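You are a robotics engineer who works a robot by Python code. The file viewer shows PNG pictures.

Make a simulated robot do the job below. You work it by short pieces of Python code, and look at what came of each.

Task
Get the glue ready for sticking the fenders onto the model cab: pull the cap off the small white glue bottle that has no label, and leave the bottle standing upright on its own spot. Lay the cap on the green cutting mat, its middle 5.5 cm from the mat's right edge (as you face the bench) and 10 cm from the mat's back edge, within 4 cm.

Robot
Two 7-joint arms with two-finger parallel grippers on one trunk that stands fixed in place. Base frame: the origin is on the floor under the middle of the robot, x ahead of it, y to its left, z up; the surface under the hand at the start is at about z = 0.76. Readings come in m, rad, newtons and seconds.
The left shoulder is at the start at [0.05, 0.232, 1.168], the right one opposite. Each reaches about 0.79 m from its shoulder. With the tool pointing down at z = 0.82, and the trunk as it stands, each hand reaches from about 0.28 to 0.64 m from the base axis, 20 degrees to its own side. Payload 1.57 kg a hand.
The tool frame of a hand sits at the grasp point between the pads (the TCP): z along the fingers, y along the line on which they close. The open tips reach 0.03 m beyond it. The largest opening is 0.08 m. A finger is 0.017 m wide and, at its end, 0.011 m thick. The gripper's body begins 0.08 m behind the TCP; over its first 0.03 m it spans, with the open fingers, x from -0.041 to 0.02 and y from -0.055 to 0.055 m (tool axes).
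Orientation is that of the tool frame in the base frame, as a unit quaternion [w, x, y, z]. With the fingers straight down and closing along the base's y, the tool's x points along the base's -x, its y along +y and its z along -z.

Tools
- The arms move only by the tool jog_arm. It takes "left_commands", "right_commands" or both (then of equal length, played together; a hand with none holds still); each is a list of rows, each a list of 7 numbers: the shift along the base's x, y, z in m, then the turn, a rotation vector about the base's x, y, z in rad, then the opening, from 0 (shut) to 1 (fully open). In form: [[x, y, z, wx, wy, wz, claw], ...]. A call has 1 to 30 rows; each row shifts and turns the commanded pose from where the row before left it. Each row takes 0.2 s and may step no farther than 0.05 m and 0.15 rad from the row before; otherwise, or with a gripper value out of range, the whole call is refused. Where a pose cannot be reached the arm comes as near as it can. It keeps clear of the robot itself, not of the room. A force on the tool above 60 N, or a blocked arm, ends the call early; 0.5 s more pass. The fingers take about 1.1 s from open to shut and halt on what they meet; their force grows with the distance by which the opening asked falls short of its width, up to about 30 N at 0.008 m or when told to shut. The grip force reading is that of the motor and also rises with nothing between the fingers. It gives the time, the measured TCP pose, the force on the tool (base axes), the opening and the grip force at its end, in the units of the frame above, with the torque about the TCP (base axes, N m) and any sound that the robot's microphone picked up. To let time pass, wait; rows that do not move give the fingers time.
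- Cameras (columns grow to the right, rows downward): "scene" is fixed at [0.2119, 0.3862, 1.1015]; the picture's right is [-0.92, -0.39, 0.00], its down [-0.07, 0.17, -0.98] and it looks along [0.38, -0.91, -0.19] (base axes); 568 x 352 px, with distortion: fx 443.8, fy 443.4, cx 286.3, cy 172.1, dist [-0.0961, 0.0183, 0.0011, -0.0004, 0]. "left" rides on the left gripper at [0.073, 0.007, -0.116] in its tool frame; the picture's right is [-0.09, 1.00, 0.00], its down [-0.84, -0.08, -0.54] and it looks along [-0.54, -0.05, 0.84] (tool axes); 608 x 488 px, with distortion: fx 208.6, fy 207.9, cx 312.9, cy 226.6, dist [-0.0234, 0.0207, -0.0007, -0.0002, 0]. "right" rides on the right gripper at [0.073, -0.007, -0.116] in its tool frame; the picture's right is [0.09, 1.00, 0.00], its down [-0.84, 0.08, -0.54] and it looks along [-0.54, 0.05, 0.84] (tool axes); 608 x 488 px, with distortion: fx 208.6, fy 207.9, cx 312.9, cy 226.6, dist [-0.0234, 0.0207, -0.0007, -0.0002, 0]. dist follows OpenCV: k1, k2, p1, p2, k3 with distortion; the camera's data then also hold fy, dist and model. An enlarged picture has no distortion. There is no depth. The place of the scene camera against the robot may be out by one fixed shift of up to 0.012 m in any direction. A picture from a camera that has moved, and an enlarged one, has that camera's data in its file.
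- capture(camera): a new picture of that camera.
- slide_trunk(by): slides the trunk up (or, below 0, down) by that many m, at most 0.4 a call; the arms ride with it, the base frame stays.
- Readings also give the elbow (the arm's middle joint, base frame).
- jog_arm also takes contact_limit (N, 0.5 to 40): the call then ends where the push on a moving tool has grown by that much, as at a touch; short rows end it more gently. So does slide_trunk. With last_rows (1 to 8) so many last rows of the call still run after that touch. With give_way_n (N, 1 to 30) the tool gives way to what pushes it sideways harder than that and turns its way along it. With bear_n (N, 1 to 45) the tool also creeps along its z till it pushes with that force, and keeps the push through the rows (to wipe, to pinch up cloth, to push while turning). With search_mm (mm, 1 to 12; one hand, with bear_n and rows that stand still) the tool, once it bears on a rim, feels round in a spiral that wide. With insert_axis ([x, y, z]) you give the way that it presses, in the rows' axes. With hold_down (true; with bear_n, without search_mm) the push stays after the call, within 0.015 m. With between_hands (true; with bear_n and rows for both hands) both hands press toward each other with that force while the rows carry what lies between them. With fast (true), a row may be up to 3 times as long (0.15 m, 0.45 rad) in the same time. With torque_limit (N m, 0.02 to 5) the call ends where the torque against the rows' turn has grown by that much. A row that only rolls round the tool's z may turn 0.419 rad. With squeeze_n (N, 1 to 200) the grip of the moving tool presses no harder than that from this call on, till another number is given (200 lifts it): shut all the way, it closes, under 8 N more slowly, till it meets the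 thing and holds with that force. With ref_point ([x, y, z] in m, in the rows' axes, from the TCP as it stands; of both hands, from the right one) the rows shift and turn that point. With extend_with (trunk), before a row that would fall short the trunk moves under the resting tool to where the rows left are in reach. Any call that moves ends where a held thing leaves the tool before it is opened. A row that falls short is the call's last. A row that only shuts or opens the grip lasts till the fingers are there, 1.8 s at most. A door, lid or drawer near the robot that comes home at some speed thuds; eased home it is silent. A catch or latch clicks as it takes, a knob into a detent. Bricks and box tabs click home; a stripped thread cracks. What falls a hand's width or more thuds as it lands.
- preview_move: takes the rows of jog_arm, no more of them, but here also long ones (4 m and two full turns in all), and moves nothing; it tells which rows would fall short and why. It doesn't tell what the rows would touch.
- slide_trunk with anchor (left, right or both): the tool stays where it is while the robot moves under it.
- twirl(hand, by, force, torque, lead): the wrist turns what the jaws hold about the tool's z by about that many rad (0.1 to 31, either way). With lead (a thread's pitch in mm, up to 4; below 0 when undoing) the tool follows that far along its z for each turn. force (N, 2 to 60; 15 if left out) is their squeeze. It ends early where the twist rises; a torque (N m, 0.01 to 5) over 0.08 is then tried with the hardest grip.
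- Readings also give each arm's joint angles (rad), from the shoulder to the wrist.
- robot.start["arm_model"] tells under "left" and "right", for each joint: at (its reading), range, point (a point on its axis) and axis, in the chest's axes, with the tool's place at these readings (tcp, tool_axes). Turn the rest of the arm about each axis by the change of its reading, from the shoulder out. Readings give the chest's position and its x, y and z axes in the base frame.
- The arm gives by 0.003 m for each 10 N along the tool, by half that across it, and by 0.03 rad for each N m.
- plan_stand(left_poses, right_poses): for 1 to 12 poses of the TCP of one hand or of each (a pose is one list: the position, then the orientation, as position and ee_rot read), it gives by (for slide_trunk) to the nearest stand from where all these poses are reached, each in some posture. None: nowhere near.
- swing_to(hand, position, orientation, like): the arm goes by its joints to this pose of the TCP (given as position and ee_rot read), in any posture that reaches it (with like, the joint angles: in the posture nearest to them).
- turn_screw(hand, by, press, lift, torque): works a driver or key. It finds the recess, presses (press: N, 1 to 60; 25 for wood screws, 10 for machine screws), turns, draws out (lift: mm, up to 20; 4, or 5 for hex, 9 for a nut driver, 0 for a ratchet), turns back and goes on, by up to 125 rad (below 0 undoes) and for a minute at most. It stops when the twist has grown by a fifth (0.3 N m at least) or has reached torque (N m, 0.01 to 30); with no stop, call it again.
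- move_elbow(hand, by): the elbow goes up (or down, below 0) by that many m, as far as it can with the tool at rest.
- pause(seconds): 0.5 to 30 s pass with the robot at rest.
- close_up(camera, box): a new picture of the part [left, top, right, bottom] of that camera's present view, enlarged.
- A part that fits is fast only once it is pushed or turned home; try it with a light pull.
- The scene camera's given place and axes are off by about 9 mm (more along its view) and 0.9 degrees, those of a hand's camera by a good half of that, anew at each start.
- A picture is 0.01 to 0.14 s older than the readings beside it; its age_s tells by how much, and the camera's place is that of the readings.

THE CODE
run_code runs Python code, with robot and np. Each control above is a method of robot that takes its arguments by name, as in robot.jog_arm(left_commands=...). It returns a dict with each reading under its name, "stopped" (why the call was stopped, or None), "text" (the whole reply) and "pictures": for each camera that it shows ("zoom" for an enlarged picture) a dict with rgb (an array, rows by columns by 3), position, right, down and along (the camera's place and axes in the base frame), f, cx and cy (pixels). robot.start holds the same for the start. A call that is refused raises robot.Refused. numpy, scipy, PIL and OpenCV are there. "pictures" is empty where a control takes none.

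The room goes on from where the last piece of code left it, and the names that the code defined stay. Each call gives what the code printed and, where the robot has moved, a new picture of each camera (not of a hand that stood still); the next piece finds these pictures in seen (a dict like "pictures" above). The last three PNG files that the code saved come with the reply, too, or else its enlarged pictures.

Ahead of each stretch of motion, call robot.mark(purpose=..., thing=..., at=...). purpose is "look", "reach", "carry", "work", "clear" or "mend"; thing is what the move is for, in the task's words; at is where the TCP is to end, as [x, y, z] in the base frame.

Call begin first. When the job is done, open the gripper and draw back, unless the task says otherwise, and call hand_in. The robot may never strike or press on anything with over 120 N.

Request:
begin()

```text
The code runs in /workdir/runs/start0.
t: 0.0
left_position: [0.4109, -0.0257, 1.0903]
left_ee_rot: [0.0, -0.001, 1.0, 0.0]
left_wrist_force: [0.6, 0.2, 0.9]
left_ft_torque: [-0.04, -0.02, 0.04]
left_opening: 0.0803
left_gripper_force: 0.0
left_joint angles: [1.991, 0.112, -1.655, 1.438, 1.988, -1.593, 1.314]
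left_elbow: [0.3206, 0.2442, 1.2888]
right_position: [0.2658, -0.3528, 1.0554]
right_ee_rot: [0.0, -0.001, 1.0, 0.0]
right_wrist_force: [0.0, -0.1, 0.5]
right_ft_torque: [-0.01, -0.01, 0.01]
right_opening: 0.0799
right_gripper_force: 0.1
right_joint angles: [0.634, 1.709, -0.276, 2.328, -1.237, 1.752, -2.416]
right_elbow: [0.044, -0.5243, 1.2091]
trunk travel left (down, up): [-0.337, 0.106]
chest position: [0.0007, -0.0009, 1.167]
chest axes: [[1.0, 0.0, 0.0], [0.0, 1.0, 0.0], [0.0, 0.0, 1.0]]
at 0 s; pictures: scene, right, left
```

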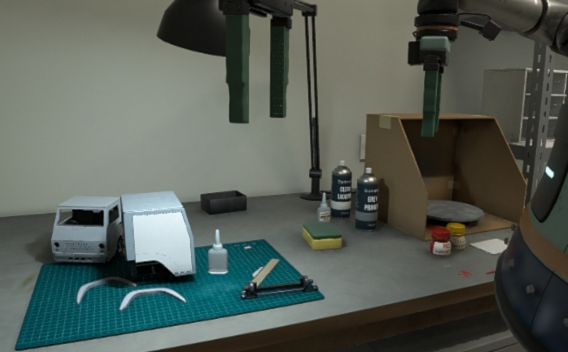

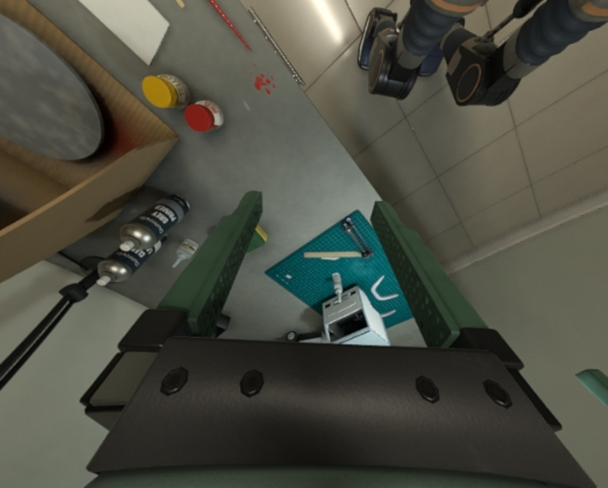

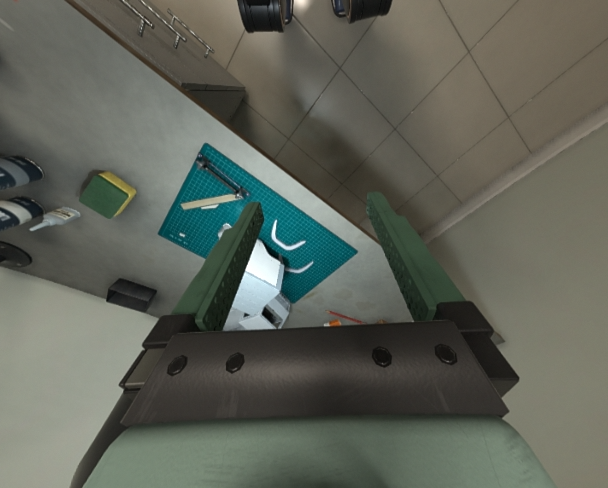

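```python
from PIL import Image
import cv2, json
print(robot.start.keys())
for k,p in robot.start['pictures'].items():
    print(k,{a:(b if a!='rgb' else b.shape) for a,b in p.items()})
print(robot.start['arm_model'])
z1=robot.close_up(camera='scene',box=[170,210,270,290])
z2=robot.close_up(camera='right',box=[250,190,420,350])
z3=robot.close_up(camera='left',box=[140,130,380,330])
for i,z in enumerate([z1,z2,z3]):
    p=z['pictures']['zoom']; print({a:(b if a!='rgb' else b.shape) for a,b in p.items()})
```

```text
dict_keys(['stopped', 'text', 't', 'left_position', 'left_ee_rot', 'left_wrist_force', 'left_ft_torque', 'left_opening', 'left_gripper_force', 'left_joint angles', 'left_elbow', 'right_position', 'right_ee_rot', 'right_wrist_force', 'right_ft_torque', 'right_opening', 'right_gripper_force', 'right_joint angles', 'right_elbow', 'trunk travel left (down, up)', 'chest position', 'chest axes', 'pictures', 'arm_model'])
scene {'position': array([0.2119, 0.3862, 1.1015]), 'right': array([-0.922 , -0.3873,  0.    ]), 'down': array([-0.0722,  0.1719, -0.9825]), 'along': array([ 0.3805, -0.9058, -0.1864]), 'f': 443.8, 'cx': 286.3, 'cy': 172.1, 'fy': 443.4, 'dist': array([-0.0961,  0.0183,  0.0011, -0.0004,  0.    ]), 'model': 'radial', 'age_s': 0.07, 'rgb': (352, 568, 3)}
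right {'position': array([ 0.192 , -0.36  ,  1.1721]), 'right': array([-0.0917,  0.9958, -0.0018]), 'down': array([0.8373, 0.0781, 0.5412]), 'along': array([ 0.539 ,  0.0482, -0.8409]), 'f': 208.6, 'cx': 312.9, 'cy': 226.6, 'fy': 207.9, 'dist': array([-0.0234,  0.0207, -0.0007, -0.0002,  0.    ]), 'model': 'radial', 'age_s': 0.036, 'rgb': (488, 608, 3)}
left {'position': array([ 0.3382, -0.0204,  1.208 ]), 'right': array([ 0.0901,  0.9959, -0.0012]), 'down': array([ 0.8372, -0.075 ,  0.5416]), 'along': array([ 0.5393, -0.0498, -0.8406]), 'f': 208.6, 'cx': 312.9, 'cy': 226.6, 'fy': 207.9, 'dist': array([-0.0234,  0.0207, -0.0007, -0.0002,  0.    ]), 'model': 'radial', 'age_s': 0.025, 'rgb': (488, 608, 3)}
{'left': {'at': [1.9909, 0.1124, -1.6537, 1.43763, 1.98845, -1.59418, 1.31458], 'range': [[-1.15192, 2.96706], [-0.40143, 2.56563], [-2.56563, 2.56563], [0.03491, 2.51327], [-2.86234, 2.86234], [-2.00713, 2.00713], [-3.00197, 3.00197]], 'point': [[0.05, 0.1677, 0.0], [0.05, 0.2321, 0.0], [0.1302, 0.242, 0.0358], [0.3199, 0.2453, 0.1188], [0.3608, 0.162, 0.1291], [0.4102, -0.0253, 0.1337], [0.4103, -0.0254, 0.0787]], 'axis': [[0.0, -1.0, 0.0], [-0.4079, 0.0, 0.913], [-0.9073, -0.1122, -0.4053], [0.398, 0.0823, -0.9137], [-0.2551, 0.9666, -0.0241], [-0.9669, -0.2552, -0.0002], [-0.0004, 0.0007, 1.0]], 'slides': [False, False, False, False, False, False, False], 'tcp': [0.4103, -0.0255, -0.0763], 'tool_axes': [[-1.0, -0.0018, -0.0004], [-0.0018, 1.0, -0.0007], [0.0004, -0.0007, -1.0]]}, 'right': {'at': [0.6339, 1.70815, -0.27524, 2.32809, -1.23691, 1.75231, -2.41536], 'range': [[-1.15192, 2.96706], [-0.40143, 2.56563], [-2.56563, 2.56563], [0.03491, 2.51327], [-2.86234, 2.86234], [-2.00713, 2.00713], [-3.00197, 3.00197]], 'point': [[0.05, -0.1677, 0.0], [0.05, -0.2321, 0.0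], [0.0428, -0.3196, 0.0097], [0.0448, -0.5246, 0.0396], [0.1235, -0.4799, 0.0625], [0.266, -0.3532, 0.0975], [0.266, -0.3533, 0.0425]], 'axis': [[0.0, -1.0, 0.0], [-0.8057, 0.0, -0.5923], [-0.0811, -0.9906, 0.1103], [-0.3456, 0.1318, 0.9291], [0.7351, 0.6534, 0.1808], [-0.6643, 0.7475, -0.0004], [0.0004, -0.0001, -1.0]], 'slides': [False, False, False, False, False, False, False], 'tcp': [0.2661, -0.3533, -0.1125], 'tool_axes': [[-1.0, -0.0003, -0.0004], [-0.0003, 1.0, -0.0001], [0.0004, -0.0001, -1.0]]}}
{'position': array([0.2119, 0.3862, 1.1015]), 'right': array([-0.922 , -0.3873,  0.    ]), 'down': array([-0.0722,  0.1719, -0.9825]), 'along': array([ 0.3805, -0.9058, -0.1864]), 'f': 1910.9, 'cx': 572.7, 'cy': -163.4, 'age_s': 0.07, 'rgb': (351, 568, 3)}
{'position': array([ 0.192 , -0.36  ,  1.1721]), 'right': array([-0.0917,  0.9958, -0.0018]), 'down': array([0.8373, 0.0781, 0.5412]), 'along': array([ 0.539 ,  0.0482, -0.8409]), 'f': 627.6, 'cx': 236.9, 'cy': 110.8, 'age_s': 0.036, 'rgb': (486, 608, 3)}
{'position': array([ 0.3382, -0.0204,  1.208 ]), 'right': array([ 0.0901,  0.9959, -0.0012]), 'down': array([ 0.8372, -0.075 ,  0.5416]), 'along': array([ 0.5393, -0.0498, -0.8406]), 'f': 502.8, 'cx': 432.1, 'cy': 234.5, 'age_s': 0.025, 'rgb': (486, 608, 3)}
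at 0 s; pictures: 002_zoom.png, 003_zoom.png, 004_zoom.png
```

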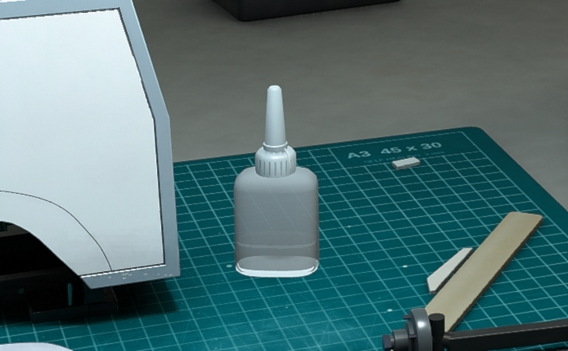

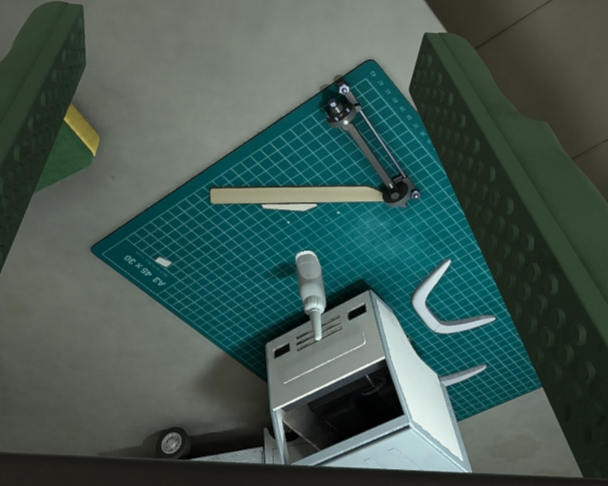

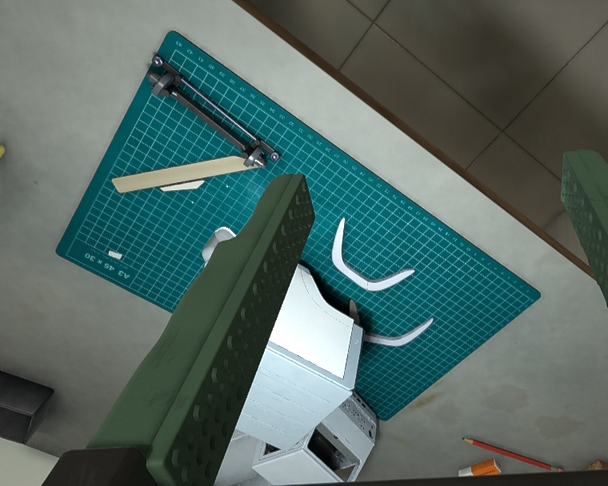

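```python
S=robot.start['pictures']
def ray(p,u,v):
    if 'dist' in p:
        K=np.array([[p['f'],0,p['cx']],[0,p['fy'],p['cy']],[0,0,1.]])
        x,y=cv2.undistortPoints(np.array([[[u,v]]],float),K,np.array(p['dist'],float))[0,0]
    else:
        x,y=(u-p['cx'])/p['f'],(v-p['cy'])/p['f']
    d=np.array(p['right'])*x+np.array(p['down'])*y+np.array(p['along'])
    return np.array(p['position'],float),d/np.linalg.norm(d)
def onz(p,u,v,z):
    o,d=ray(p,u,v); return o+d*(z-o[2])/d[2]
def tri(*obs):
    A=np.zeros((3,3));b=np.zeros(3);R=[]
    for p,u,v in obs:
        o,d=ray(p,u,v);M=np.eye(3)-np.outer(d,d);A+=M;b+=M@o;R.append((o,M))
    X=np.linalg.solve(A,b)
    return X,[round(float(np.linalg.norm(M@(X-o))),4) for o,M in R]
def proj(p,X):
    X=np.array(X,float)-p['position']
    x,y,z=X@p['right'],X@p['down'],X@p['along']
    x=x/z;y=y/z
    if 'dist' in p:
        k1,k2,p1,p2,k3=p['dist'];r=x*x+y*y;s=1+k1*r+k2*r*r
        x,y=x*s+2*p1*x*y+p2*(r+2*x*x),y*s+p1*(r+2*y*y)+2*p2*x*y
    return np.array([p['cx']+p['f']*x,p['cy']+p.get('fy',p['f'])*y]).T
np.set_printoptions(precision=4,suppress=True)
Z1,Z2,Z3=[z['pictures']['zoom'] for z in (z1,z2,z3)]
print('back right', tri((Z2,90,249),(Z3,55,251),(Z1,478,125)), tri((Z2,90,249),(Z3,55,251)))
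print('front right', tri((Z2,373,57),(Z3,170,29),(S['scene'],326,298)),tri((Z2,373,57),(Z3,170,29)))
print('cap tip', tri((Z2,318,337),(Z1,274.5,86)))
print('bottle bottom', tri((Z2,307,262),(Z1,277,268)))
for z in (0.755,0.76,0.765):
    print(z)
    c=[onz(Z3,*uv,z) for uv in [(55,251),(170,29),(543,295),(383,423)]]
    print(np.array(c),np.linalg.norm(c[0]-c[1]),np.linalg.norm(c[2]-c[1]))
    c=[onz(Z2,*uv,z) for uv in [(90,249),(373,57)]]
    print(np.array(c),np.linalg.norm(c[0]-c[1]))
a=robot.close_up(camera='scene',box=[190,222,246,280])['pictures']['zoom']
b=robot.close_up(camera='right',box=[300,255,380,320])['pictures']['zoom']
c=robot.close_up(camera='scene',box=[10,170,350,352])['pictures']['zoom']
Z4,Z5,Z6=a,b,c
```

```text
back right (array([ 0.61  , -0.4513,  0.7706]), [0.0034, 0.0057, 0.0079]) (array([ 0.6096, -0.4536,  0.7649]), [0.0022, 0.0022])
front right (array([ 0.401 , -0.2424,  0.7696]), [0.0056, 0.0009, 0.0063]) (array([ 0.3986, -0.2431,  0.7666]), [0.0022, 0.0022])
cap tip (array([ 0.611 , -0.2567,  0.8518]), [0.005, 0.005])
bottle bottom (array([ 0.6122, -0.2581,  0.7715]), [0.0059, 0.0059])
0.755
[[ 0.6133 -0.4609  0.755 ]
 [ 0.4023 -0.2502  0.755 ]
 [ 0.7236  0.0735  0.755 ]
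 [ 0.9383 -0.1449  0.755 ]] 0.29822351385267004 0.4560668654021138
[[ 0.6227 -0.457   0.755 ]
 [ 0.4022 -0.239   0.755 ]] 0.3100384017687273
0.76
[[ 0.6103 -0.456   0.76  ]
 [ 0.4016 -0.2476  0.76  ]
 [ 0.7193  0.0725  0.76  ]
 [ 0.9316 -0.1435  0.76  ]] 0.2949318635893955 0.4510330147906114
[[ 0.6175 -0.4558  0.76  ]
 [ 0.3997 -0.2405  0.76  ]] 0.306321806206887
0.765
[[ 0.6073 -0.4511  0.765 ]
 [ 0.4009 -0.2451  0.765 ]
 [ 0.7151  0.0715  0.765 ]
 [ 0.925  -0.1421  0.765 ]] 0.29164021332612095 0.445999164179109
[[ 0.6124 -0.4546  0.765 ]
 [ 0.3972 -0.2419  0.765 ]] 0.3026052106450465
at 0 s; pictures: 005_zoom.png, 006_zoom.png, 007_zoom.png
```

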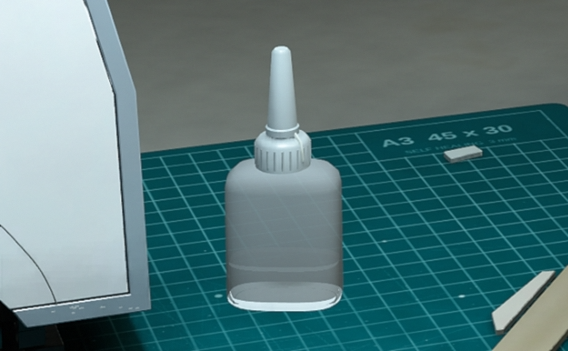

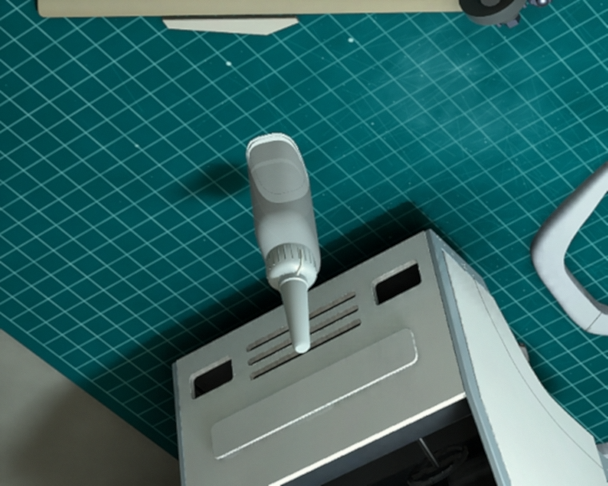

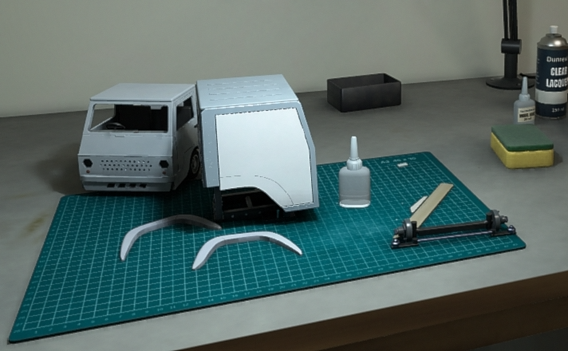

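```python
Z7=robot.close_up(camera='scene',box=[105,180,240,295])['pictures']['zoom']
Z8=robot.close_up(camera='right',box=[310,265,400,350])['pictures']['zoom']
Z9=robot.close_up(camera='left',box=[200,205,320,335])['pictures']['zoom']
```

```text
at 0 s; pictures: 008_zoom.png, 009_zoom.png, 010_zoom.png
```

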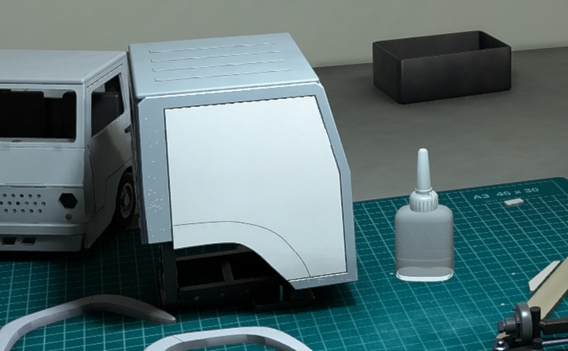

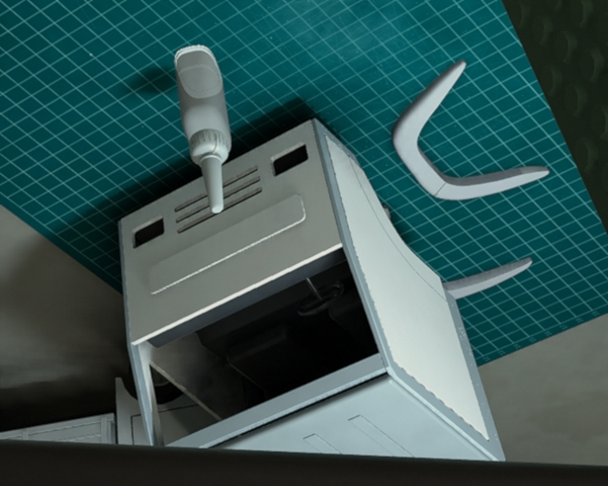

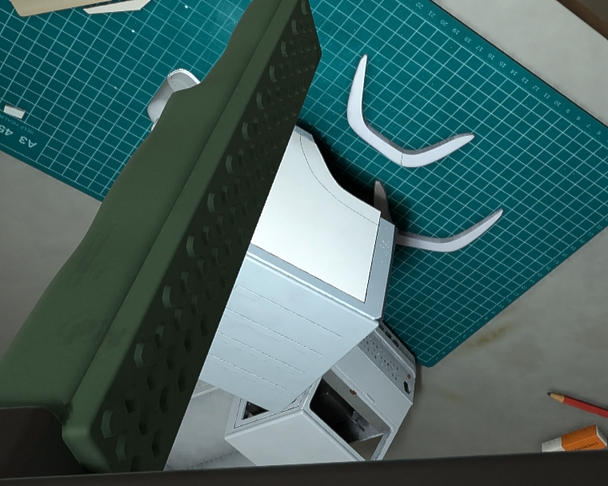

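```python
from scipy.optimize import least_squares
from scipy.spatial.transform import Rotation as Rot
def adj(p,dx):
    q=dict(p);R=Rot.from_rotvec(dx[3:]).as_matrix()
    q['position']=p['position']+dx[:3]
    for k in('right','down','along'):q[k]=R@p[k]
    return q
s,r,l=0,1,2
obs={
'BR':[(r,Z2,89,249),(l,Z3,54,252),(s,Z1,478,124.5),(s,Z6,430,151)],
'FR':[(r,Z2,374,56),(l,Z3,169.5,28),(s,Z6,528,247)],
'FL':[(l,Z3,544,295),(s,Z6,7,343)],
'BL':[(l,Z9,427,369),(s,Z6,61,195.5)],
'bit':[(r,Z2,163,261),(l,Z9,14,112),(s,Z4,463,152)],
'f1a':[(r,Z8,464,62),(l,Z9,364,55),(s,Z6,301,253)],
'f1b':[(r,Z8,549,171),(l,Z9,474,136),(s,Z6,194,268)],
'f2b':[(r,Z8,532,261),(l,Z9,502,211),(s,Z6,123,259)],
'tip':[(r,Z5,302.5,347),(s,Z4,281,48)],
'cab_fb':[(r,Z8,315,119),(s,Z7,357,280)],
'cab_fm':[(r,Z8,343,246),(s,Z7,350,171)],
'cab_ft':[(r,Z8,388,371),(s,Z7,320,82)],
'cab_bt':[(l,Z9,380,321),(s,Z7,138,98)],
'stick':[(r,Z2,210,196),(l,Z3,115,186),(s,Z1,527,213)],
'dot1':[(r,Z5,229,64),(s,Z4,461,296.5)],
}
names=list(obs)
X0=np.array([tri(*[(p,u,v) for c,p,u,v in obs[n]])[0] for n in names])
def res(x):
    cams=x[:18].reshape(3,6);m=x[18:22];X=x[22:].reshape(-1,3);out=[]
    for i,n in enumerate(names):
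        for c,p,u,v in obs[n]:
            o,d=ray(adj(p,cams[c]),u,v);e=X[i]-o;e=e-d*(e@d);out+=list(e/0.001)
    sig=[[.005]*3+[.009]*3,[.003]*3+[.005]*3,[.003]*3+[.005]*3]
    out+=list((cams/np.array(sig)).ravel())
    f=np.array([np.cos(m[3]),np.sin(m[3]),0]);L=np.array([-f[1],f[0],0]);b=m[:3]
    for i,P in enumerate([b,b-.3*f,b-.3*f+.45*L,b+.45*L]):out+=list((X[i]-P)/0.0007)
    out.append((X[names.index('dot1')][2]-m[2])/0.0005)
    return np.array(out)
sol=least_squares(res,np.r_[np.zeros(18),0.612,-0.455,0.762,-0.785,X0.ravel()],loss='soft_l1')
cams=sol.x[:18].reshape(3,6);mat=sol.x[18:22];print(cams,mat,sol.cost)
for n,X in zip(names,sol.x[22:].reshape(-1,3)):print(n,X,tri(*[(adj(p,cams[c]),u,v) for c,p,u,v in obs[n]])[1])
P=dict(zip(names,sol.x[22:].reshape(-1,3)))
# top-down rectification
def topdown(p,z,x0,x1,y0,y1,sc):
    xs=np.arange(x1,x0,-1/sc);ys=np.arange(y1,y0,-1/sc)
    G=np.stack(list(np.meshgrid(xs,ys,indexing='ij'))+[np.full((len(xs),len(ys)),z)],-1)
    uv=proj(p,G.reshape(-1,3)).reshape(len(xs),len(ys),2).astype(np.float32)
    return cv2.remap(p['rgb'],uv[...,0],uv[...,1],cv2.INTER_LINEAR)
Image.fromarray(np.hstack([topdown(adj(Z5,cams[1]),mat[2],.55,.67,-.32,-.2,4000),topdown(adj(Z9,cams[2]),mat[2],.55,.67,-.32,-.2,4000),topdown(adj(Z4,cams[0]),mat[2],.55,.67,-.32,-.2,4000)])).save('td.png')
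q=adj(Z4,cams[0]);B=P['tip']
def atB(q,u,v,B=B):
    o,d=ray(q,u,v);h=(B-o)[:2];h=h/np.linalg.norm(h);t=((B-o)[:2]@h)/(d[:2]@h);X=o+t*d
    return round(float((X-B)[:2]@[h[1],-h[0]]),4),round(float(X[2]),4)
for n,uv in dict(tip=(281,46),tipL=(271,54),tipR=(291,54),baseL=(268,124),baseR=(297,124),flL=(265,129),flR=(300,129),colTL=(254,143),colTR=(311,143),colBL=(255,165),shL=(225,185),shR=(341,185),botL=(227,298),botR=(342,298)).items():print(n,atB(q,*uv))
print('cab far front bottom',onz(adj(Z8,cams[1]),119,221,P['cab_fb'][2]))
for n,uv in dict(ax1=(262,160),ax2=(277,156),ax3=(157,62),st=(250,160),bl1=(160,189),bl2=(205,182)).items():print(n,onz(adj(Z3,cams[2]),*uv,0.77))
```

```text
[[-0.0034  0.0032  0.0006 -0.0002  0.017   0.0001]
 [ 0.0036 -0.0026 -0.0032  0.0008 -0.0002 -0.0043]
 [-0.0014  0.001   0.0026 -0.0035 -0.0033 -0.0005]] [ 0.6113 -0.4585  0.7657 -0.787 ] 10.606471687112077
BR [ 0.6114 -0.4585  0.7657] [0.0003, 0.0005, 0.0006, 0.0005]
FR [ 0.3997 -0.246   0.7657] [0.0013, 0.0012, 0.0006]
FL [0.718  0.0718 0.7657] [0.0001, 0.0001]
BL [ 0.93   -0.1411  0.7657] [0.0007, 0.0007]
bit [ 0.6194 -0.3924  0.7671] [0.0001, 0.0004, 0.0004]
f1a [ 0.5946 -0.1364  0.7685] [0.0005, 0.0005, 0.0008]
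f1b [ 0.6676 -0.0713  0.7686] [0.0004, 0.0005, 0.0003]
f2b [ 0.7411 -0.0576  0.7684] [0.0001, 0.0004, 0.0003]
tip [ 0.6113 -0.2612  0.8463] [0.0, 0.0]
cab_fb [ 0.6221 -0.2055  0.7838] [0.0003, 0.0003]
cab_fm [ 0.6249 -0.2048  0.8499] [0.0012, 0.0012]
cab_ft [ 0.6349 -0.1945  0.9015] [0.0005, 0.0005]
cab_bt [ 0.7002 -0.1263  0.9025] [0.0, 0.0]
stick [ 0.5381 -0.3551  0.7686] [0.0002, 0.0003, 0.0001]
dot1 [ 0.5642 -0.286   0.7658] [0.0003, 0.0003]
tip (0.0, 0.847)
tipL (-0.003, 0.8446)
tipR (0.0029, 0.8443)
baseL (-0.0042, 0.8226)
baseR (0.0044, 0.8222)
flL (-0.0051, 0.821)
flR (0.0053, 0.8206)
colTL (-0.0085, 0.8167)
colTR (0.0085, 0.816)
colBL (-0.0083, 0.8097)
shL (-0.0173, 0.8038)
shR (0.0174, 0.8022)
botL (-0.0173, 0.7675)
botR (0.0173, 0.7656)
cab far front bottom [ 0.7065 -0.29    0.7838]
ax1 [ 0.5228 -0.2013  0.77  ]
ax2 [ 0.52   -0.1859  0.77  ]
ax3 [ 0.4254 -0.266   0.77  ]
st [ 0.5218 -0.2127  0.77  ]
bl1 [ 0.5444 -0.3106  0.77  ]
bl2 [ 0.5409 -0.2635  0.77  ]
at 0 s; pictures: td.png
```

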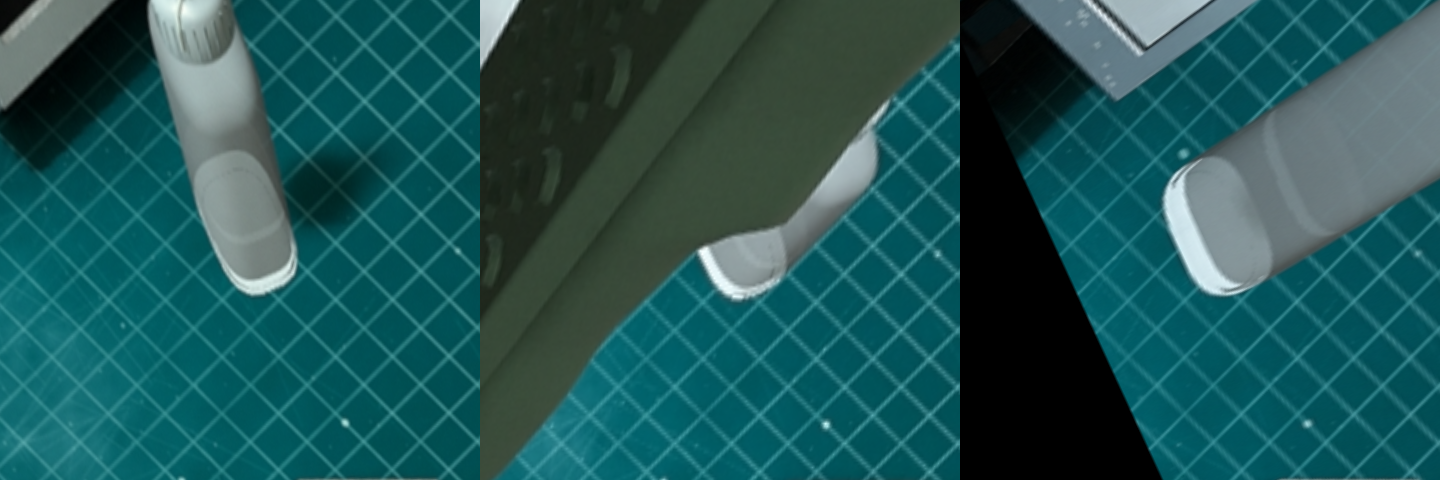

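```python
G1=robot.close_up(camera='scene',box=[190,0,330,130])['pictures']['zoom']
G2=robot.close_up(camera='scene',box=[380,0,540,145])['pictures']['zoom']
G3=robot.close_up(camera='scene',box=[230,250,330,310])['pictures']['zoom']
for G,h in((G1,'left'),(G2,'right')):
    q=adj(G,cams[0]);T=np.array(robot.start[h+'_position'])
    print(h,G['f'],np.linalg.norm(T-q['position']),[proj(q,T+np.array([dx,dy,-0.03])) for dy in(-0.051,-0.04,0.04,0.051) for dx in(-.0085,.0085)])
```

```text
left 1166.1 0.4619158101967546 [array([357.2174, 331.4135]), array([321.3358, 329.5955]), array([347.2018, 333.2432]), array([310.7334, 331.3655]), array([260.0971, 349.1562]), array([218.7522, 346.7213]), array([245.7179, 351.7831]), array([203.607 , 349.2497])]
right 1013.6 0.7458317558058243 [array([224.3866, 325.0585]), array([200.4527, 323.7818]), array([223.2934, 326.4564]), array([199.0501, 325.1507]), array([214.3637, 337.8749]), array([187.6049, 336.3208]), array([212.9823, 339.6413]), array([185.8363, 338.0468])]
at 0 s; pictures: 011_zoom.png, 012_zoom.png, 013_zoom.png
```

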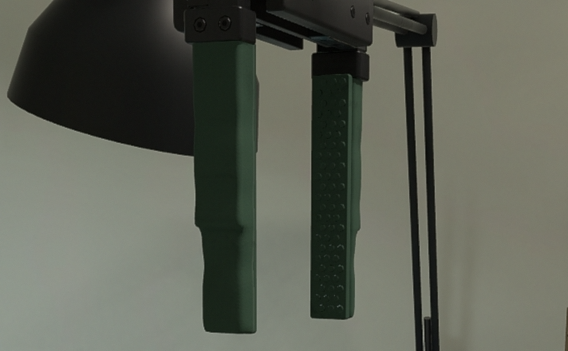

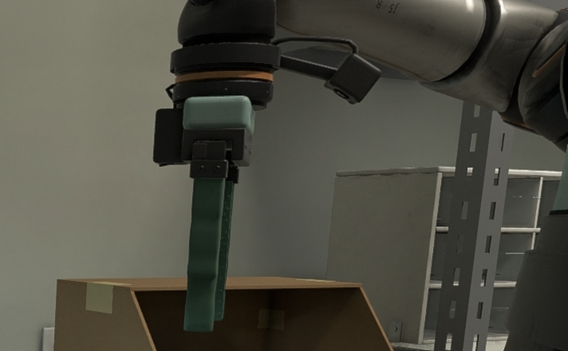

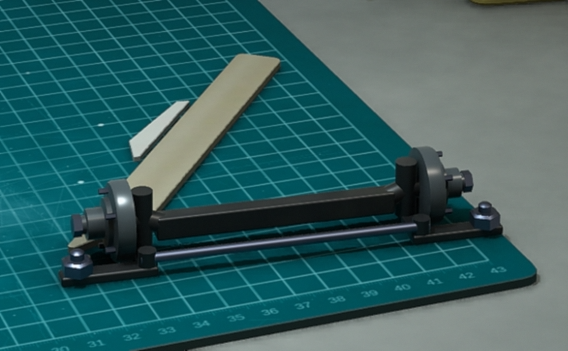

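```python
G4=robot.close_up(camera='scene',box=[140,0,400,215])['pictures']['zoom']
G5=robot.close_up(camera='left',box=[230,170,410,260])['pictures']['zoom']
G6=robot.close_up(camera='right',box=[230,170,410,260])['pictures']['zoom']
q=adj(S['scene'],cams[0]);qr=adj(S['right'],cams[1]);ql=adj(S['left'],cams[2])
print('lamp base',onz(q,313,197,0.77),onz(ql,8,254,0.77))
print('rim',ray(adj(G1,cams[0]),190,155),ray(adj(G1,cams[0]),8,95))
print('sponge',onz(ql,104,195,0.79),onz(q,322,230,0.79))
print('booth corner',onz(qr,178,138,0.76),onz(q,425,241,0.76))
print('pots',onz(qr,200,117,0.80),onz(qr,158,91,0.80))
print('cans',onz(q,367,227,0.76),onz(q,341,215,0.76))
for G,h in((G5,'left'),(G6,'right')):
    T=np.array(robot.start[h+'_position'])
    print(h,[proj(G,T+np.array([dx,dy,-0.03])) for dy in(-0.04,0.04) for dx in(-.0085,.0085)])
```

```text
lamp base [ 0.6348 -0.8477  0.77  ] [ 0.6382 -0.8666  0.77  ]
rim (array([0.2085, 0.3894, 1.1021]), array([ 0.5086, -0.8589,  0.0606])) (array([0.2085, 0.3894, 1.1021]), array([ 0.6234, -0.7752,  0.1021]))
sponge [ 0.4857 -0.4967  0.79  ] [ 0.4929 -0.5033  0.79  ]
booth corner [ 0.2862 -0.604   0.76  ] [ 0.2804 -0.6128  0.76  ]
pots [ 0.2425 -0.5376  0.8   ] [ 0.2134 -0.5921  0.8   ]
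cans [ 0.4257 -0.6588  0.76  ] [ 0.5135 -0.7321  0.76  ]
left [array([109.0956, 182.8391]), array([124.6  , 246.878]), array([460.7389, 153.5058]), array([457.2195, 220.6975])]
right [array([108.1093, 160.4551]), array([110.9888, 227.2995]), array([459.7928, 190.6384]), array([443.6507, 254.3397])]
at 0 s; pictures: 014_zoom.png, 015_zoom.png, 016_zoom.png
```

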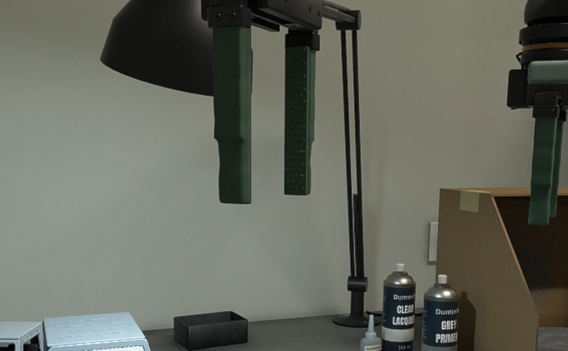

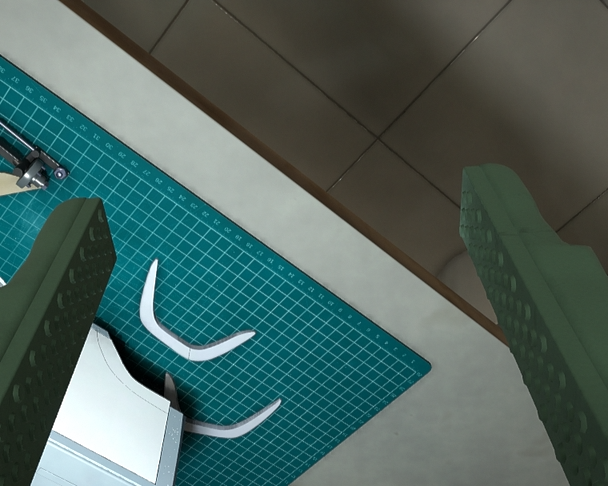

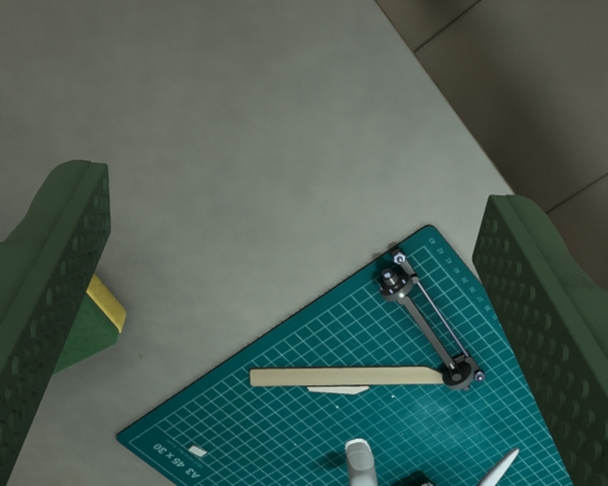

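```python
def adj(p,dx):
    q=dict(p);A=np.array([p['right'],p['down'],p['along']]).T
    q['position']=p['position']+A@dx[:3]
    A2=A@Rot.from_rotvec(dx[3:]).as_matrix()
    q['right'],q['down'],q['along']=A2.T
    return q
def RQ(q):return Rot.from_quat([q[1],q[2],q[3],q[0]])
def QR(R):q=R.as_quat();return [q[3],q[0],q[1],q[2]]
def tp(st,h,v):return np.array(st[h+'_position'])+RQ(st[h+'_ee_rot']).apply(v)
st0=robot.start
known=[(2,G5,103,197,tp(st0,'left',[.0085,-.04,.03])),(2,G5,117,260,tp(st0,'left',[-.0085,-.04,.03])),(2,G5,463,166,tp(st0,'left',[.0085,.04,.03])),(2,G5,459,233,tp(st0,'left',[-.0085,.04,.03])),
(1,G6,107.5,163,tp(st0,'right',[.0085,-.04,.03])),(1,G6,110,233,tp(st0,'right',[-.0085,-.04,.03])),(1,G6,490,195,tp(st0,'right',[.0085,.04,.03])),(1,G6,473,261,tp(st0,'right',[-.0085,.04,.03])),
(0,G1,347,319,tp(st0,'left',[.0085,-.04,.03])),(0,G1,310,317,tp(st0,'left',[-.0085,-.04,.03])),(0,G1,257,331,tp(st0,'left',[.0085,.04,.03])),(0,G1,204,332,tp(st0,'left',[-.0085,.051,.03])),
(0,G2,223,321,tp(st0,'right',[.0085,-.04,.03])),(0,G2,213,330,tp(st0,'right',[.0085,.04,.03])),(0,G2,184,331,tp(st0,'right',[-.0085,.051,.03]))]
def BA(show=True):
    global cams,mat,P
    names=list(obs)
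    X0=np.array([tri(*[(p,u,v) for c,p,u,v in obs[n]])[0] for n in names])
    def res(x):
        cams=x[:18].reshape(3,6);m=x[18:22];X=x[22:].reshape(-1,3);out=[]
        def e(c,p,u,v,X):
            o,d=ray(adj(p,cams[c]),u,v);e=X-o;t=e@d;return list((e-d*t)/(0.0003+0.0012*t))
        for i,n in enumerate(names):
            for c,p,u,v in obs[n]:out+=e(c,p,u,v,X[i])
        for k in known:out+=e(*k)
        sig=[[.005,.005,.01]+[.009]*3,[.003,.003,.006]+[.005]*3,[.003,.003,.006]+[.005]*3]
        out+=list((cams/np.array(sig)).ravel())
        f=np.array([np.cos(m[3]),np.sin(m[3]),0]);L=np.array([-f[1],f[0],0]);b=m[:3]
        for i,Pp in enumerate([b,b-.3*f,b-.3*f+.45*L,b+.45*L]):out+=list((X[i]-Pp)/0.0007)
        out.append((X[names.index('dot1')][2]-m[2])/0.0005)
        return np.array(out)
    sol=least_squares(res,np.r_[np.zeros(18),0.612,-0.455,0.762,-0.785,X0.ravel()],loss='soft_l1',f_scale=2)
    cams=sol.x[:18].reshape(3,6);mat=sol.x[18:22];print(cams,mat,sol.cost)
    P=dict(zip(names,sol.x[22:].reshape(-1,3)))
    if show:
        for n in names:print(n,P[n],tri(*[(adj(p,cams[c]),u,v) for c,p,u,v in obs[n]])[1])
BA()
for c,p,u,v,X in known:print(c,proj(adj(p,cams[c]),X)-[u,v])
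def ori(az,pitch):
    a,p=np.radians([az,pitch]);z=np.array([np.cos(a)*np.cos(p),np.sin(a)*np.cos(p),-np.sin(p)]);y=np.array([-np.sin(a),np.cos(a),0])
    return Rot.from_matrix(np.array([np.cross(y,z),y,z]).T)
B=P['tip']
for az,pi in((-42,35),(-42,38),(-45,35)):
  RL=ori(az,pi);TL=np.r_[B[:2],mat[2]+0.024]-RL.apply([0,0,0.016])
  RR=ori(20,62);TR=np.r_[B[:2],mat[2]+0.068]-RR.apply([0,0,0.022])
  o=robot.plan_stand(left_poses=[list(TL)+QR(RL)],right_poses=[list(TR)+QR(RR)]);print(TL,TR,o['text'])
```

```text
[[ 0.0029  0.0066 -0.0053 -0.0059  0.0021 -0.0182]
 [-0.003  -0.0025  0.0129 -0.0006 -0.0011  0.0029]
 [ 0.0012 -0.0038  0.0031 -0.0029 -0.0034 -0.0019]] [ 0.611  -0.4583  0.7589 -0.7858] 17.731517071339834
BR [ 0.611  -0.4581  0.759 ] [0.0003, 0.0006, 0.0006, 0.0005]
FR [ 0.3992 -0.2462  0.759 ] [0.0006, 0.0008, 0.0003]
FL [0.7172 0.0722 0.7587] [0.0, 0.0]
BL [ 0.9293 -0.1405  0.7587] [0.0008, 0.0008]
bit [ 0.6187 -0.3918  0.7606] [0.0001, 0.0006, 0.0005]
f1a [ 0.5943 -0.1366  0.761 ] [0.0003, 0.0003, 0.0006]
f1b [ 0.6677 -0.0713  0.7608] [0.0004, 0.0006, 0.0004]
f2b [ 0.7414 -0.0575  0.7604] [0.0002, 0.0003, 0.0002]
tip [ 0.6107 -0.2612  0.8393] [0.0003, 0.0003]
cab_fb [ 0.6217 -0.2057  0.7767] [0.0002, 0.0002]
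cab_fm [ 0.6247 -0.2049  0.8429] [0.001, 0.001]
cab_ft [ 0.6346 -0.1947  0.894 ] [0.001, 0.001]
cab_bt [ 0.6999 -0.126   0.8953] [0.0003, 0.0003]
stick [ 0.5376 -0.3547  0.7621] [0.0004, 0.0006, 0.0004]
dot1 [ 0.5638 -0.2861  0.759 ] [0.0004, 0.0004]
2 [ 0.0432 -1.2963]
2 [2.3445 0.064 ]
2 [-1.3668 -0.0077]
2 [-0.8828  0.7511]
1 [ 0.2508 -0.8566]
1 [1.2959 1.4774]
1 [ 0.2697 -1.951 ]
1 [-1.6173  0.8804]
0 [-0.8258  0.006 ]
0 [-0.2161  0.2315]
0 [2.2419 1.1393]
0 [-1.1201 -0.0516]
0 [-0.3986 -1.7311]
0 [ 0.7079 -0.2641]
0 [ 1.2267 -1.211 ]
[ 0.601  -0.2524  0.7921] [ 0.601  -0.2647  0.8463] by: None
[ 0.6014 -0.2528  0.7927] [ 0.601  -0.2647  0.8463] by: None
[ 0.6015 -0.2519  0.7921] [ 0.601  -0.2647  0.8463] by: None
at 0 s; pictures: scene
```

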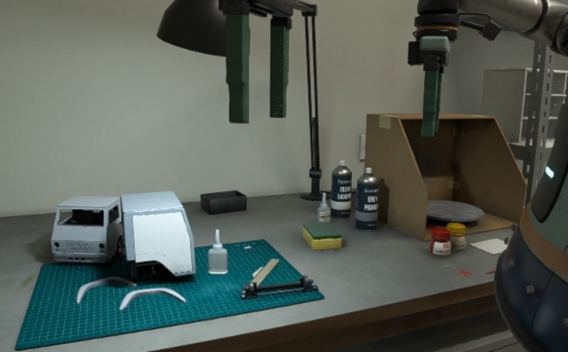

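```python
AM=robot.start['arm_model']
def fk(h,q,chest=np.array([0.0007,-0.0009,1.167])):
    m=AM[h];R=np.eye(3);t=np.zeros(3);pts=[]
    for i in range(7):
        p=np.array(m['point'][i]);a=np.array(m['axis'][i]);a=a/np.linalg.norm(a)
        pts.append(R@p+t+chest)
        Ri=Rot.from_rotvec(a*(q[i]-m['at'][i])).as_matrix()
        t=t+R@(p-Ri@p);R=R@Ri
    return R@np.array(m['tcp'])+t+chest,R@np.array(m['tool_axes']).T,np.array(pts)
for e in(0.035,0.15,0.3,0.5,0.7,0.9):
    q=list(AM['left']['at']);q[3]=e;_,_,pts=fk('left',q);print(e,np.linalg.norm(pts[5]-pts[1]))
print('right',robot.plan_stand(right_poses=[list(TR)+QR(RR)])['text'])
flip=Rot.from_rotvec([0,0,np.pi])
for az in(-50,-42,-35):
  for pi in(15,20,25,30,35):
    RL=ori(az,pi);TL=np.r_[B[:2],mat[2]+0.024]-RL.apply([0,0,0.018])
    W=TL-RL.apply([0,0,.21])
    print(az,pi,round(np.linalg.norm(W[:2]-[.0507,.2312]),4),robot.plan_stand(left_poses=[list(TL)+QR(RL)])['text'],robot.plan_stand(left_poses=[list(TL)+QR(RL*flip)])['text'])
```

```text
0.035 0.5800751174759365
0.15 0.5808313023963271
0.3 0.5789336152579655
0.5 0.5713459382703393
0.7 0.558051206409775
0.9 0.539182377511612
right by: -0.1
-50 15 0.5291 by: -0.3 by: -0.3
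-50 20 0.5349 by: -0.3 by: -0.3
-50 25 0.5423 by: -0.3 by: -0.3
-50 30 0.5513 by: None by: None
-50 35 0.5618 by: None by: None
-42 15 0.5255 by: -0.3 by: -0.3
-42 20 0.5315 by: -0.3 by: -0.3
-42 25 0.5391 by: -0.3 by: -0.3
-42 30 0.5483 by: -0.3 by: -0.3
-42 35 0.559 by: None by: None
-35 15 0.5274 by: -0.3 by: -0.3
-35 20 0.5333 by: -0.3 by: -0.3
-35 25 0.5408 by: -0.3 by: -0.3
-35 30 0.5499 by: -0.3 by: -0.3
-35 35 0.5605 by: None by: None
at 0 s; pictures: scene
```

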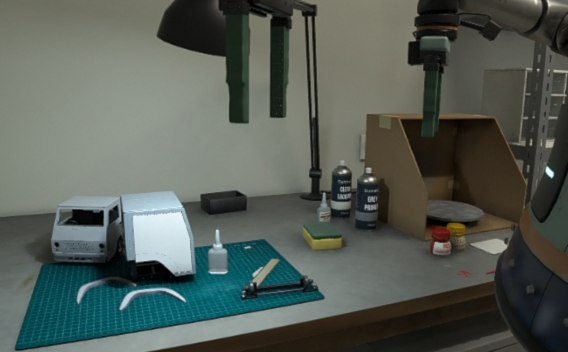

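```python
def line(p0,R0,p1,R1,n,c0,c1=None):
    c1=c0 if c1 is None else c1
    d=(np.array(p1)-p0)/n;w=(R1*R0.inv()).as_rotvec()/n
    return [[*map(float,d),*map(float,w),float(c0+(c1-c0)*(i+1)/n)] for i in range(n)]
pL=np.array(st0['left_position']);RL0=RQ(st0['left_ee_rot'])
for pi,dz in((30,0.24),(33,0.24),(36,0.24),(40,0.24)):
    RL=ori(-42,pi);TL=np.r_[B[:2],mat[2]+0.024+dz]-RL.apply([0,0,0.018])
    W=TL-RL.apply([0,0,.21])
    o=robot.preview_move(left_commands=line(pL,RL0,TL,RL,12,1))
    print(pi,np.linalg.norm(W-[.0507,.2312,1.167]),o['text'])
```

```text
30 0.5491128858814821 every row is in reach
33 0.5548808267778184 every row is in reach
36 0.5613735257470635 every row is in reach
40 0.5710843825078256 left hand would fall short: row 12 (row 12: joint 2 at its end (1 is at the shoulder); short by 0.013 m and 0.052 rad; no clear posture reaches the last pose from here; it does with the tool turned by [-0.349, -0.384, 0.0] rad about the base axes; with extend_with the robot looks for a place from which the rows are in reach)
at 0 s; pictures: scene
```

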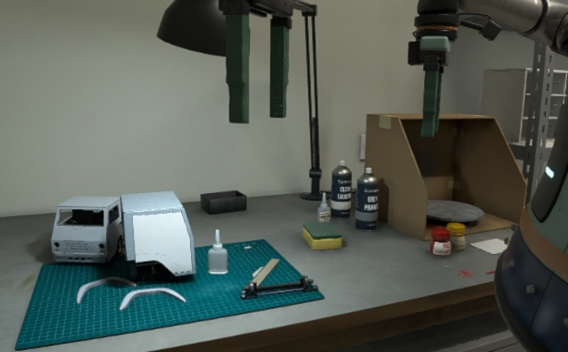

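```python
def ik(h,T,R,q0,dz=0,margin=0.02):
    rg=np.array(AM[h]['range']);ch=np.array([0.0007,-0.0009,1.167+dz])
    def f(q):
        p,M,_=fk(h,q,ch)
        return np.r_[p-T,0.3*(Rot.from_matrix(M)*R.inv()).as_rotvec(),1e-4*(q-q0)]
    s_=least_squares(f,np.clip(q0,rg[:,0]+margin+1e-4,rg[:,1]-margin-1e-4),bounds=(rg[:,0]+margin,rg[:,1]-margin))
    return s_.x,np.linalg.norm(s_.fun[:6])
q0=np.array(AM['left']['at'])
for az in(-42,-48):
 for pi in(25,28,30,33,36):
  for dz in(-0.2,-0.26):
    RL=ori(az,pi);TL=np.r_[B[:2],mat[2]+0.026]-RL.apply([0,0,0.018])
    q,e=ik('left',TL,RL,q0,dz);print(az,pi,dz,q.round(2),round(e,4))
```

```text
-42 25 -0.2 [ 1.53 -0.32 -1.89  0.84  0.69 -0.42  1.2 ] 0.0
-42 25 -0.26 [ 1.69 -0.3  -1.89  0.9   0.91 -0.46  1.11] 0.0
-42 28 -0.2 [ 1.58 -0.35 -1.96  0.8   0.91 -0.41  1.09] 0.0
-42 28 -0.26 [ 1.73 -0.33 -1.93  0.85  1.12 -0.46  0.97] 0.0
-42 30 -0.2 [ 1.59 -0.37 -1.96  0.77  1.05 -0.42  0.97] 0.0
-42 30 -0.26 [ 1.74 -0.35 -1.94  0.81  1.25 -0.47  0.86] 0.0
-42 33 -0.2 [ 1.55 -0.38 -1.84  0.71  1.14 -0.5   0.75] 0.0
-42 33 -0.26 [ 1.73 -0.38 -1.9   0.74  1.39 -0.53  0.69] 0.0
-42 36 -0.2 [ 1.46 -0.38 -1.57  0.67  1.03 -0.64  0.56] 0.0031
-42 36 -0.26 [ 1.6  -0.38 -1.57  0.68  1.18 -0.71  0.52] 0.0017
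-48 25 -0.2 [ 1.52 -0.29 -1.87  0.82  0.88 -0.31  0.94] 0.0
-48 25 -0.26 [ 1.68 -0.27 -1.89  0.88  1.11 -0.35  0.85] 0.0
-48 28 -0.2 [ 1.58 -0.32 -1.97  0.78  1.15 -0.3   0.8 ] 0.0
-48 28 -0.26 [ 1.7  -0.3  -1.9   0.83  1.32 -0.38  0.67] 0.0
-48 30 -0.2 [ 1.59 -0.34 -1.97  0.75  1.31 -0.33  0.65] 0.0
-48 30 -0.26 [ 1.7  -0.31 -1.87  0.79  1.42 -0.43  0.55] 0.0
-48 33 -0.2 [ 1.58 -0.36 -1.91  0.69  1.46 -0.4   0.46] 0.0
-48 33 -0.26 [ 1.69 -0.34 -1.82  0.72  1.52 -0.5   0.41] 0.0
-48 36 -0.2 [ 1.46 -0.38 -1.58  0.61  1.26 -0.58  0.28] 0.0
-48 36 -0.26 [ 1.68 -0.38 -1.78  0.63  1.6  -0.58  0.29] 0.0
at 0 s; pictures: none, as the robot has not moved
```

```python
RL=ori(-45,32);TL=np.r_[B[:2],mat[2]+0.027]-RL.apply([0,0,0.015])
RR=ori(20,60);TR=np.r_[B[:2],mat[2]+0.070]-RR.apply([0,0,0.021])
print(ik('left',TL,RL,q0,-0.2),ik('right',TR,RR,np.array(AM['right']['at']),-0.2))
robot.mark(purpose='reach',thing='small white glue bottle without label, and its cap',at=[float(v) for v in TL])
st=robot.slide_trunk(by=-0.2);print(st['text'])
def ease(p0,R0,p1,R1,n,c0,c1,via=None):
    t=np.linspace(0,1,n+1);u=t*t*(3-2*t);p0=np.array(p0);p1=np.array(p1)
    via=(p0+p1)/2 if via is None else np.array(via)
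    pts=[(1-a)**2*p0+2*a*(1-a)*via+a*a*p1 for a in u];w=(R1*R0.inv()).as_rotvec()
    return [[*map(float,pts[i+1]-pts[i]),*map(float,w*(u[i+1]-u[i])),float(c0+(c1-c0)*u[i+1])] for i in range(n)]
def pose(st,h):return np.array(st[h+'_position']),RQ(st[h+'_ee_rot'])
preL=TL-RL.apply([0,0,0.06]);preR=TR-RR.apply([0,0,0.05])
rowsL=ease(*pose(st,'left'),preL,RL,16,1,0.68)
rowsR=ease(*pose(st,'right'),preR,RR,16,1,0.35,via=[0.46,-0.32,0.92])
print(preL,preR,robot.preview_move(left_commands=rowsL+line(preL,RL,TL,RL,3,.68),right_commands=rowsR+line(preR,RR,TR,RR,3,.35))['text'])
G7=robot.close_up(camera='scene',box=[140,0,340,124])['pictures']['zoom']
```

```text
(array([ 1.574 , -0.3789, -1.9177,  0.6901,  1.2888, -0.4136,  0.6542]), np.float64(2.3671003594030538e-07)) (array([ 1.237 ,  0.7238, -0.8133,  1.4482, -2.016 ,  1.5311, -2.9694]), np.float64(1.3003027700215944e-07))
t: 3.0
left_position: [0.4096, -0.0256, 0.8921]
left_ee_rot: [0.0, -0.001, 1.0, 0.0]
left_wrist_force: [0.1, -0.4, 0.6]
left_ft_torque: [0.01, 0.0, -0.01]
left_opening: 0.0803
left_gripper_force: 0.1
left_joint angles: [1.988, 0.112, -1.655, 1.438, 1.986, -1.593, 1.316]
left_elbow: [0.3193, 0.2425, 1.0858]
right_position: [0.2663, -0.3536, 0.857]
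right_ee_rot: [0.0, -0.001, 1.0, 0.0]
right_wrist_force: [-0.6, 0.2, 0.4]
right_ft_torque: [0.05, -0.04, -0.02]
right_opening: 0.0799
right_gripper_force: 0.0
right_joint angles: [0.646, 1.703, -0.286, 2.328, -1.241, 1.756, -2.414]
right_elbow: [0.0437, -0.5257, 1.0075]
trunk travel left (down, up): [-0.137, 0.306]
chest position: [-0.0005, -0.0009, 0.9691]
chest axes: [[1.0, 0.0, -0.0001], [0.0, 1.0, 0.0], [0.0001, 0.0, 1.0]]
[ 0.5658 -0.2162  0.8256] [ 0.5774 -0.2733  0.8904] every row is in reach
at 3 s; pictures: scene, right, left, 060_zoom.png
```

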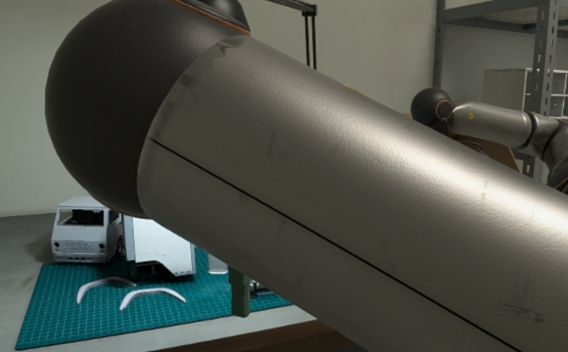

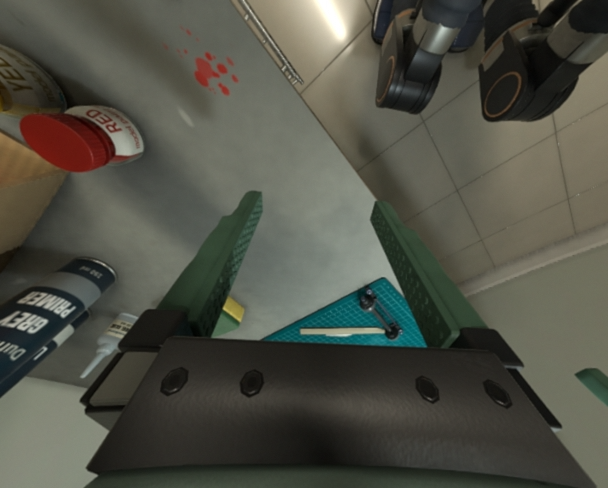

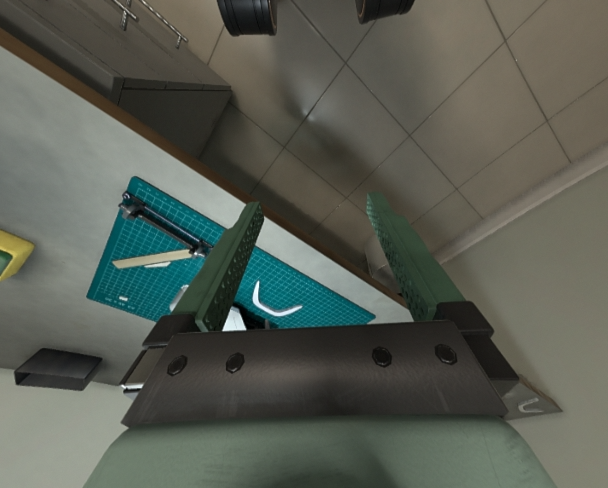

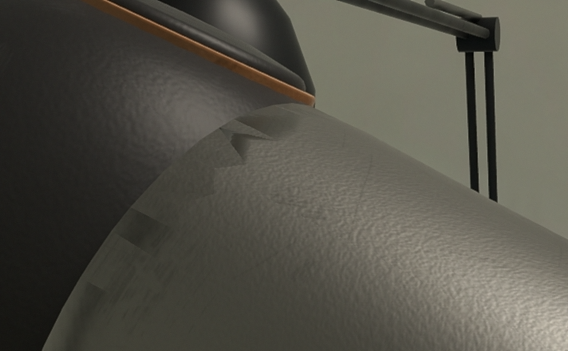

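```python
RR=ori(14,62);TR=np.r_[B[:2],mat[2]+0.070]-RR.apply([0,0,0.021]);preR=TR-RR.apply([0,0,0.05])
rowsR=ease(*pose(st,'right'),preR,RR,16,1,0.35,via=[0.46,-0.32,0.92])
o=robot.preview_move(left_commands=rowsL+line(preL,RL,TL,RL,3,.68),right_commands=rowsR+line(preR,RR,TR,RR,3,.35));print(o['text'])
if 'every row' in o['text']:
    robot.mark(purpose='reach',thing='small white glue bottle (left hand) and its cap (right hand)',at=[float(v) for v in preL])
    st=robot.jog_arm(left_commands=rowsL,right_commands=rowsR);print(st['text'])
    st1=st
    H1=robot.close_up(camera='left',box=[255,120,375,260])['pictures']['zoom']
    H2=robot.close_up(camera='right',box=[255,100,375,240])['pictures']['zoom']
    H3=robot.close_up(camera='scene',box=[170,190,290,290])['pictures']['zoom']
```

```text
every row is in reach
t: 6.5
left_position: [0.5671, -0.2165, 0.8262]
left_ee_rot: [0.449, 0.336, 0.807, -0.187]
left_wrist_force: [-0.2, -0.2, -0.8]
left_ft_torque: [-0.01, 0.04, 0.01]
left_opening: 0.0549
left_gripper_force: 0.1
left_joint angles: [1.679, -0.148, -1.848, 1.152, 0.955, -0.546, 1.021]
left_elbow: [0.3391, 0.1711, 0.9949]
right_position: [0.5783, -0.2689, 0.89]
right_ee_rot: [0.24, -0.115, 0.963, 0.029]
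right_wrist_force: [-1.4, 0.6, -0.1]
right_ft_torque: [-0.01, 0.01, -0.01]
right_opening: 0.0285
right_gripper_force: 0.1
right_joint angles: [1.443, 0.803, -1.014, 1.508, -1.888, 1.574, -2.775]
right_elbow: [0.2657, -0.4348, 0.9522]
left joints allow a turn about the tool's z of: [1.745, -2.793]
right joints allow a turn about the tool's z of: [6.109, -0.175]
trunk travel left (down, up): [-0.137, 0.306]
chest position: [-0.0003, -0.0015, 0.9689]
chest axes: [[1.0, 0.0, 0.0], [0.0, 1.0, 0.0001], [0.0, -0.0001, 1.0]]
at 7 s; pictures: scene, right, left, 064_zoom.png, 065_zoom.png, 066_zoom.png
```

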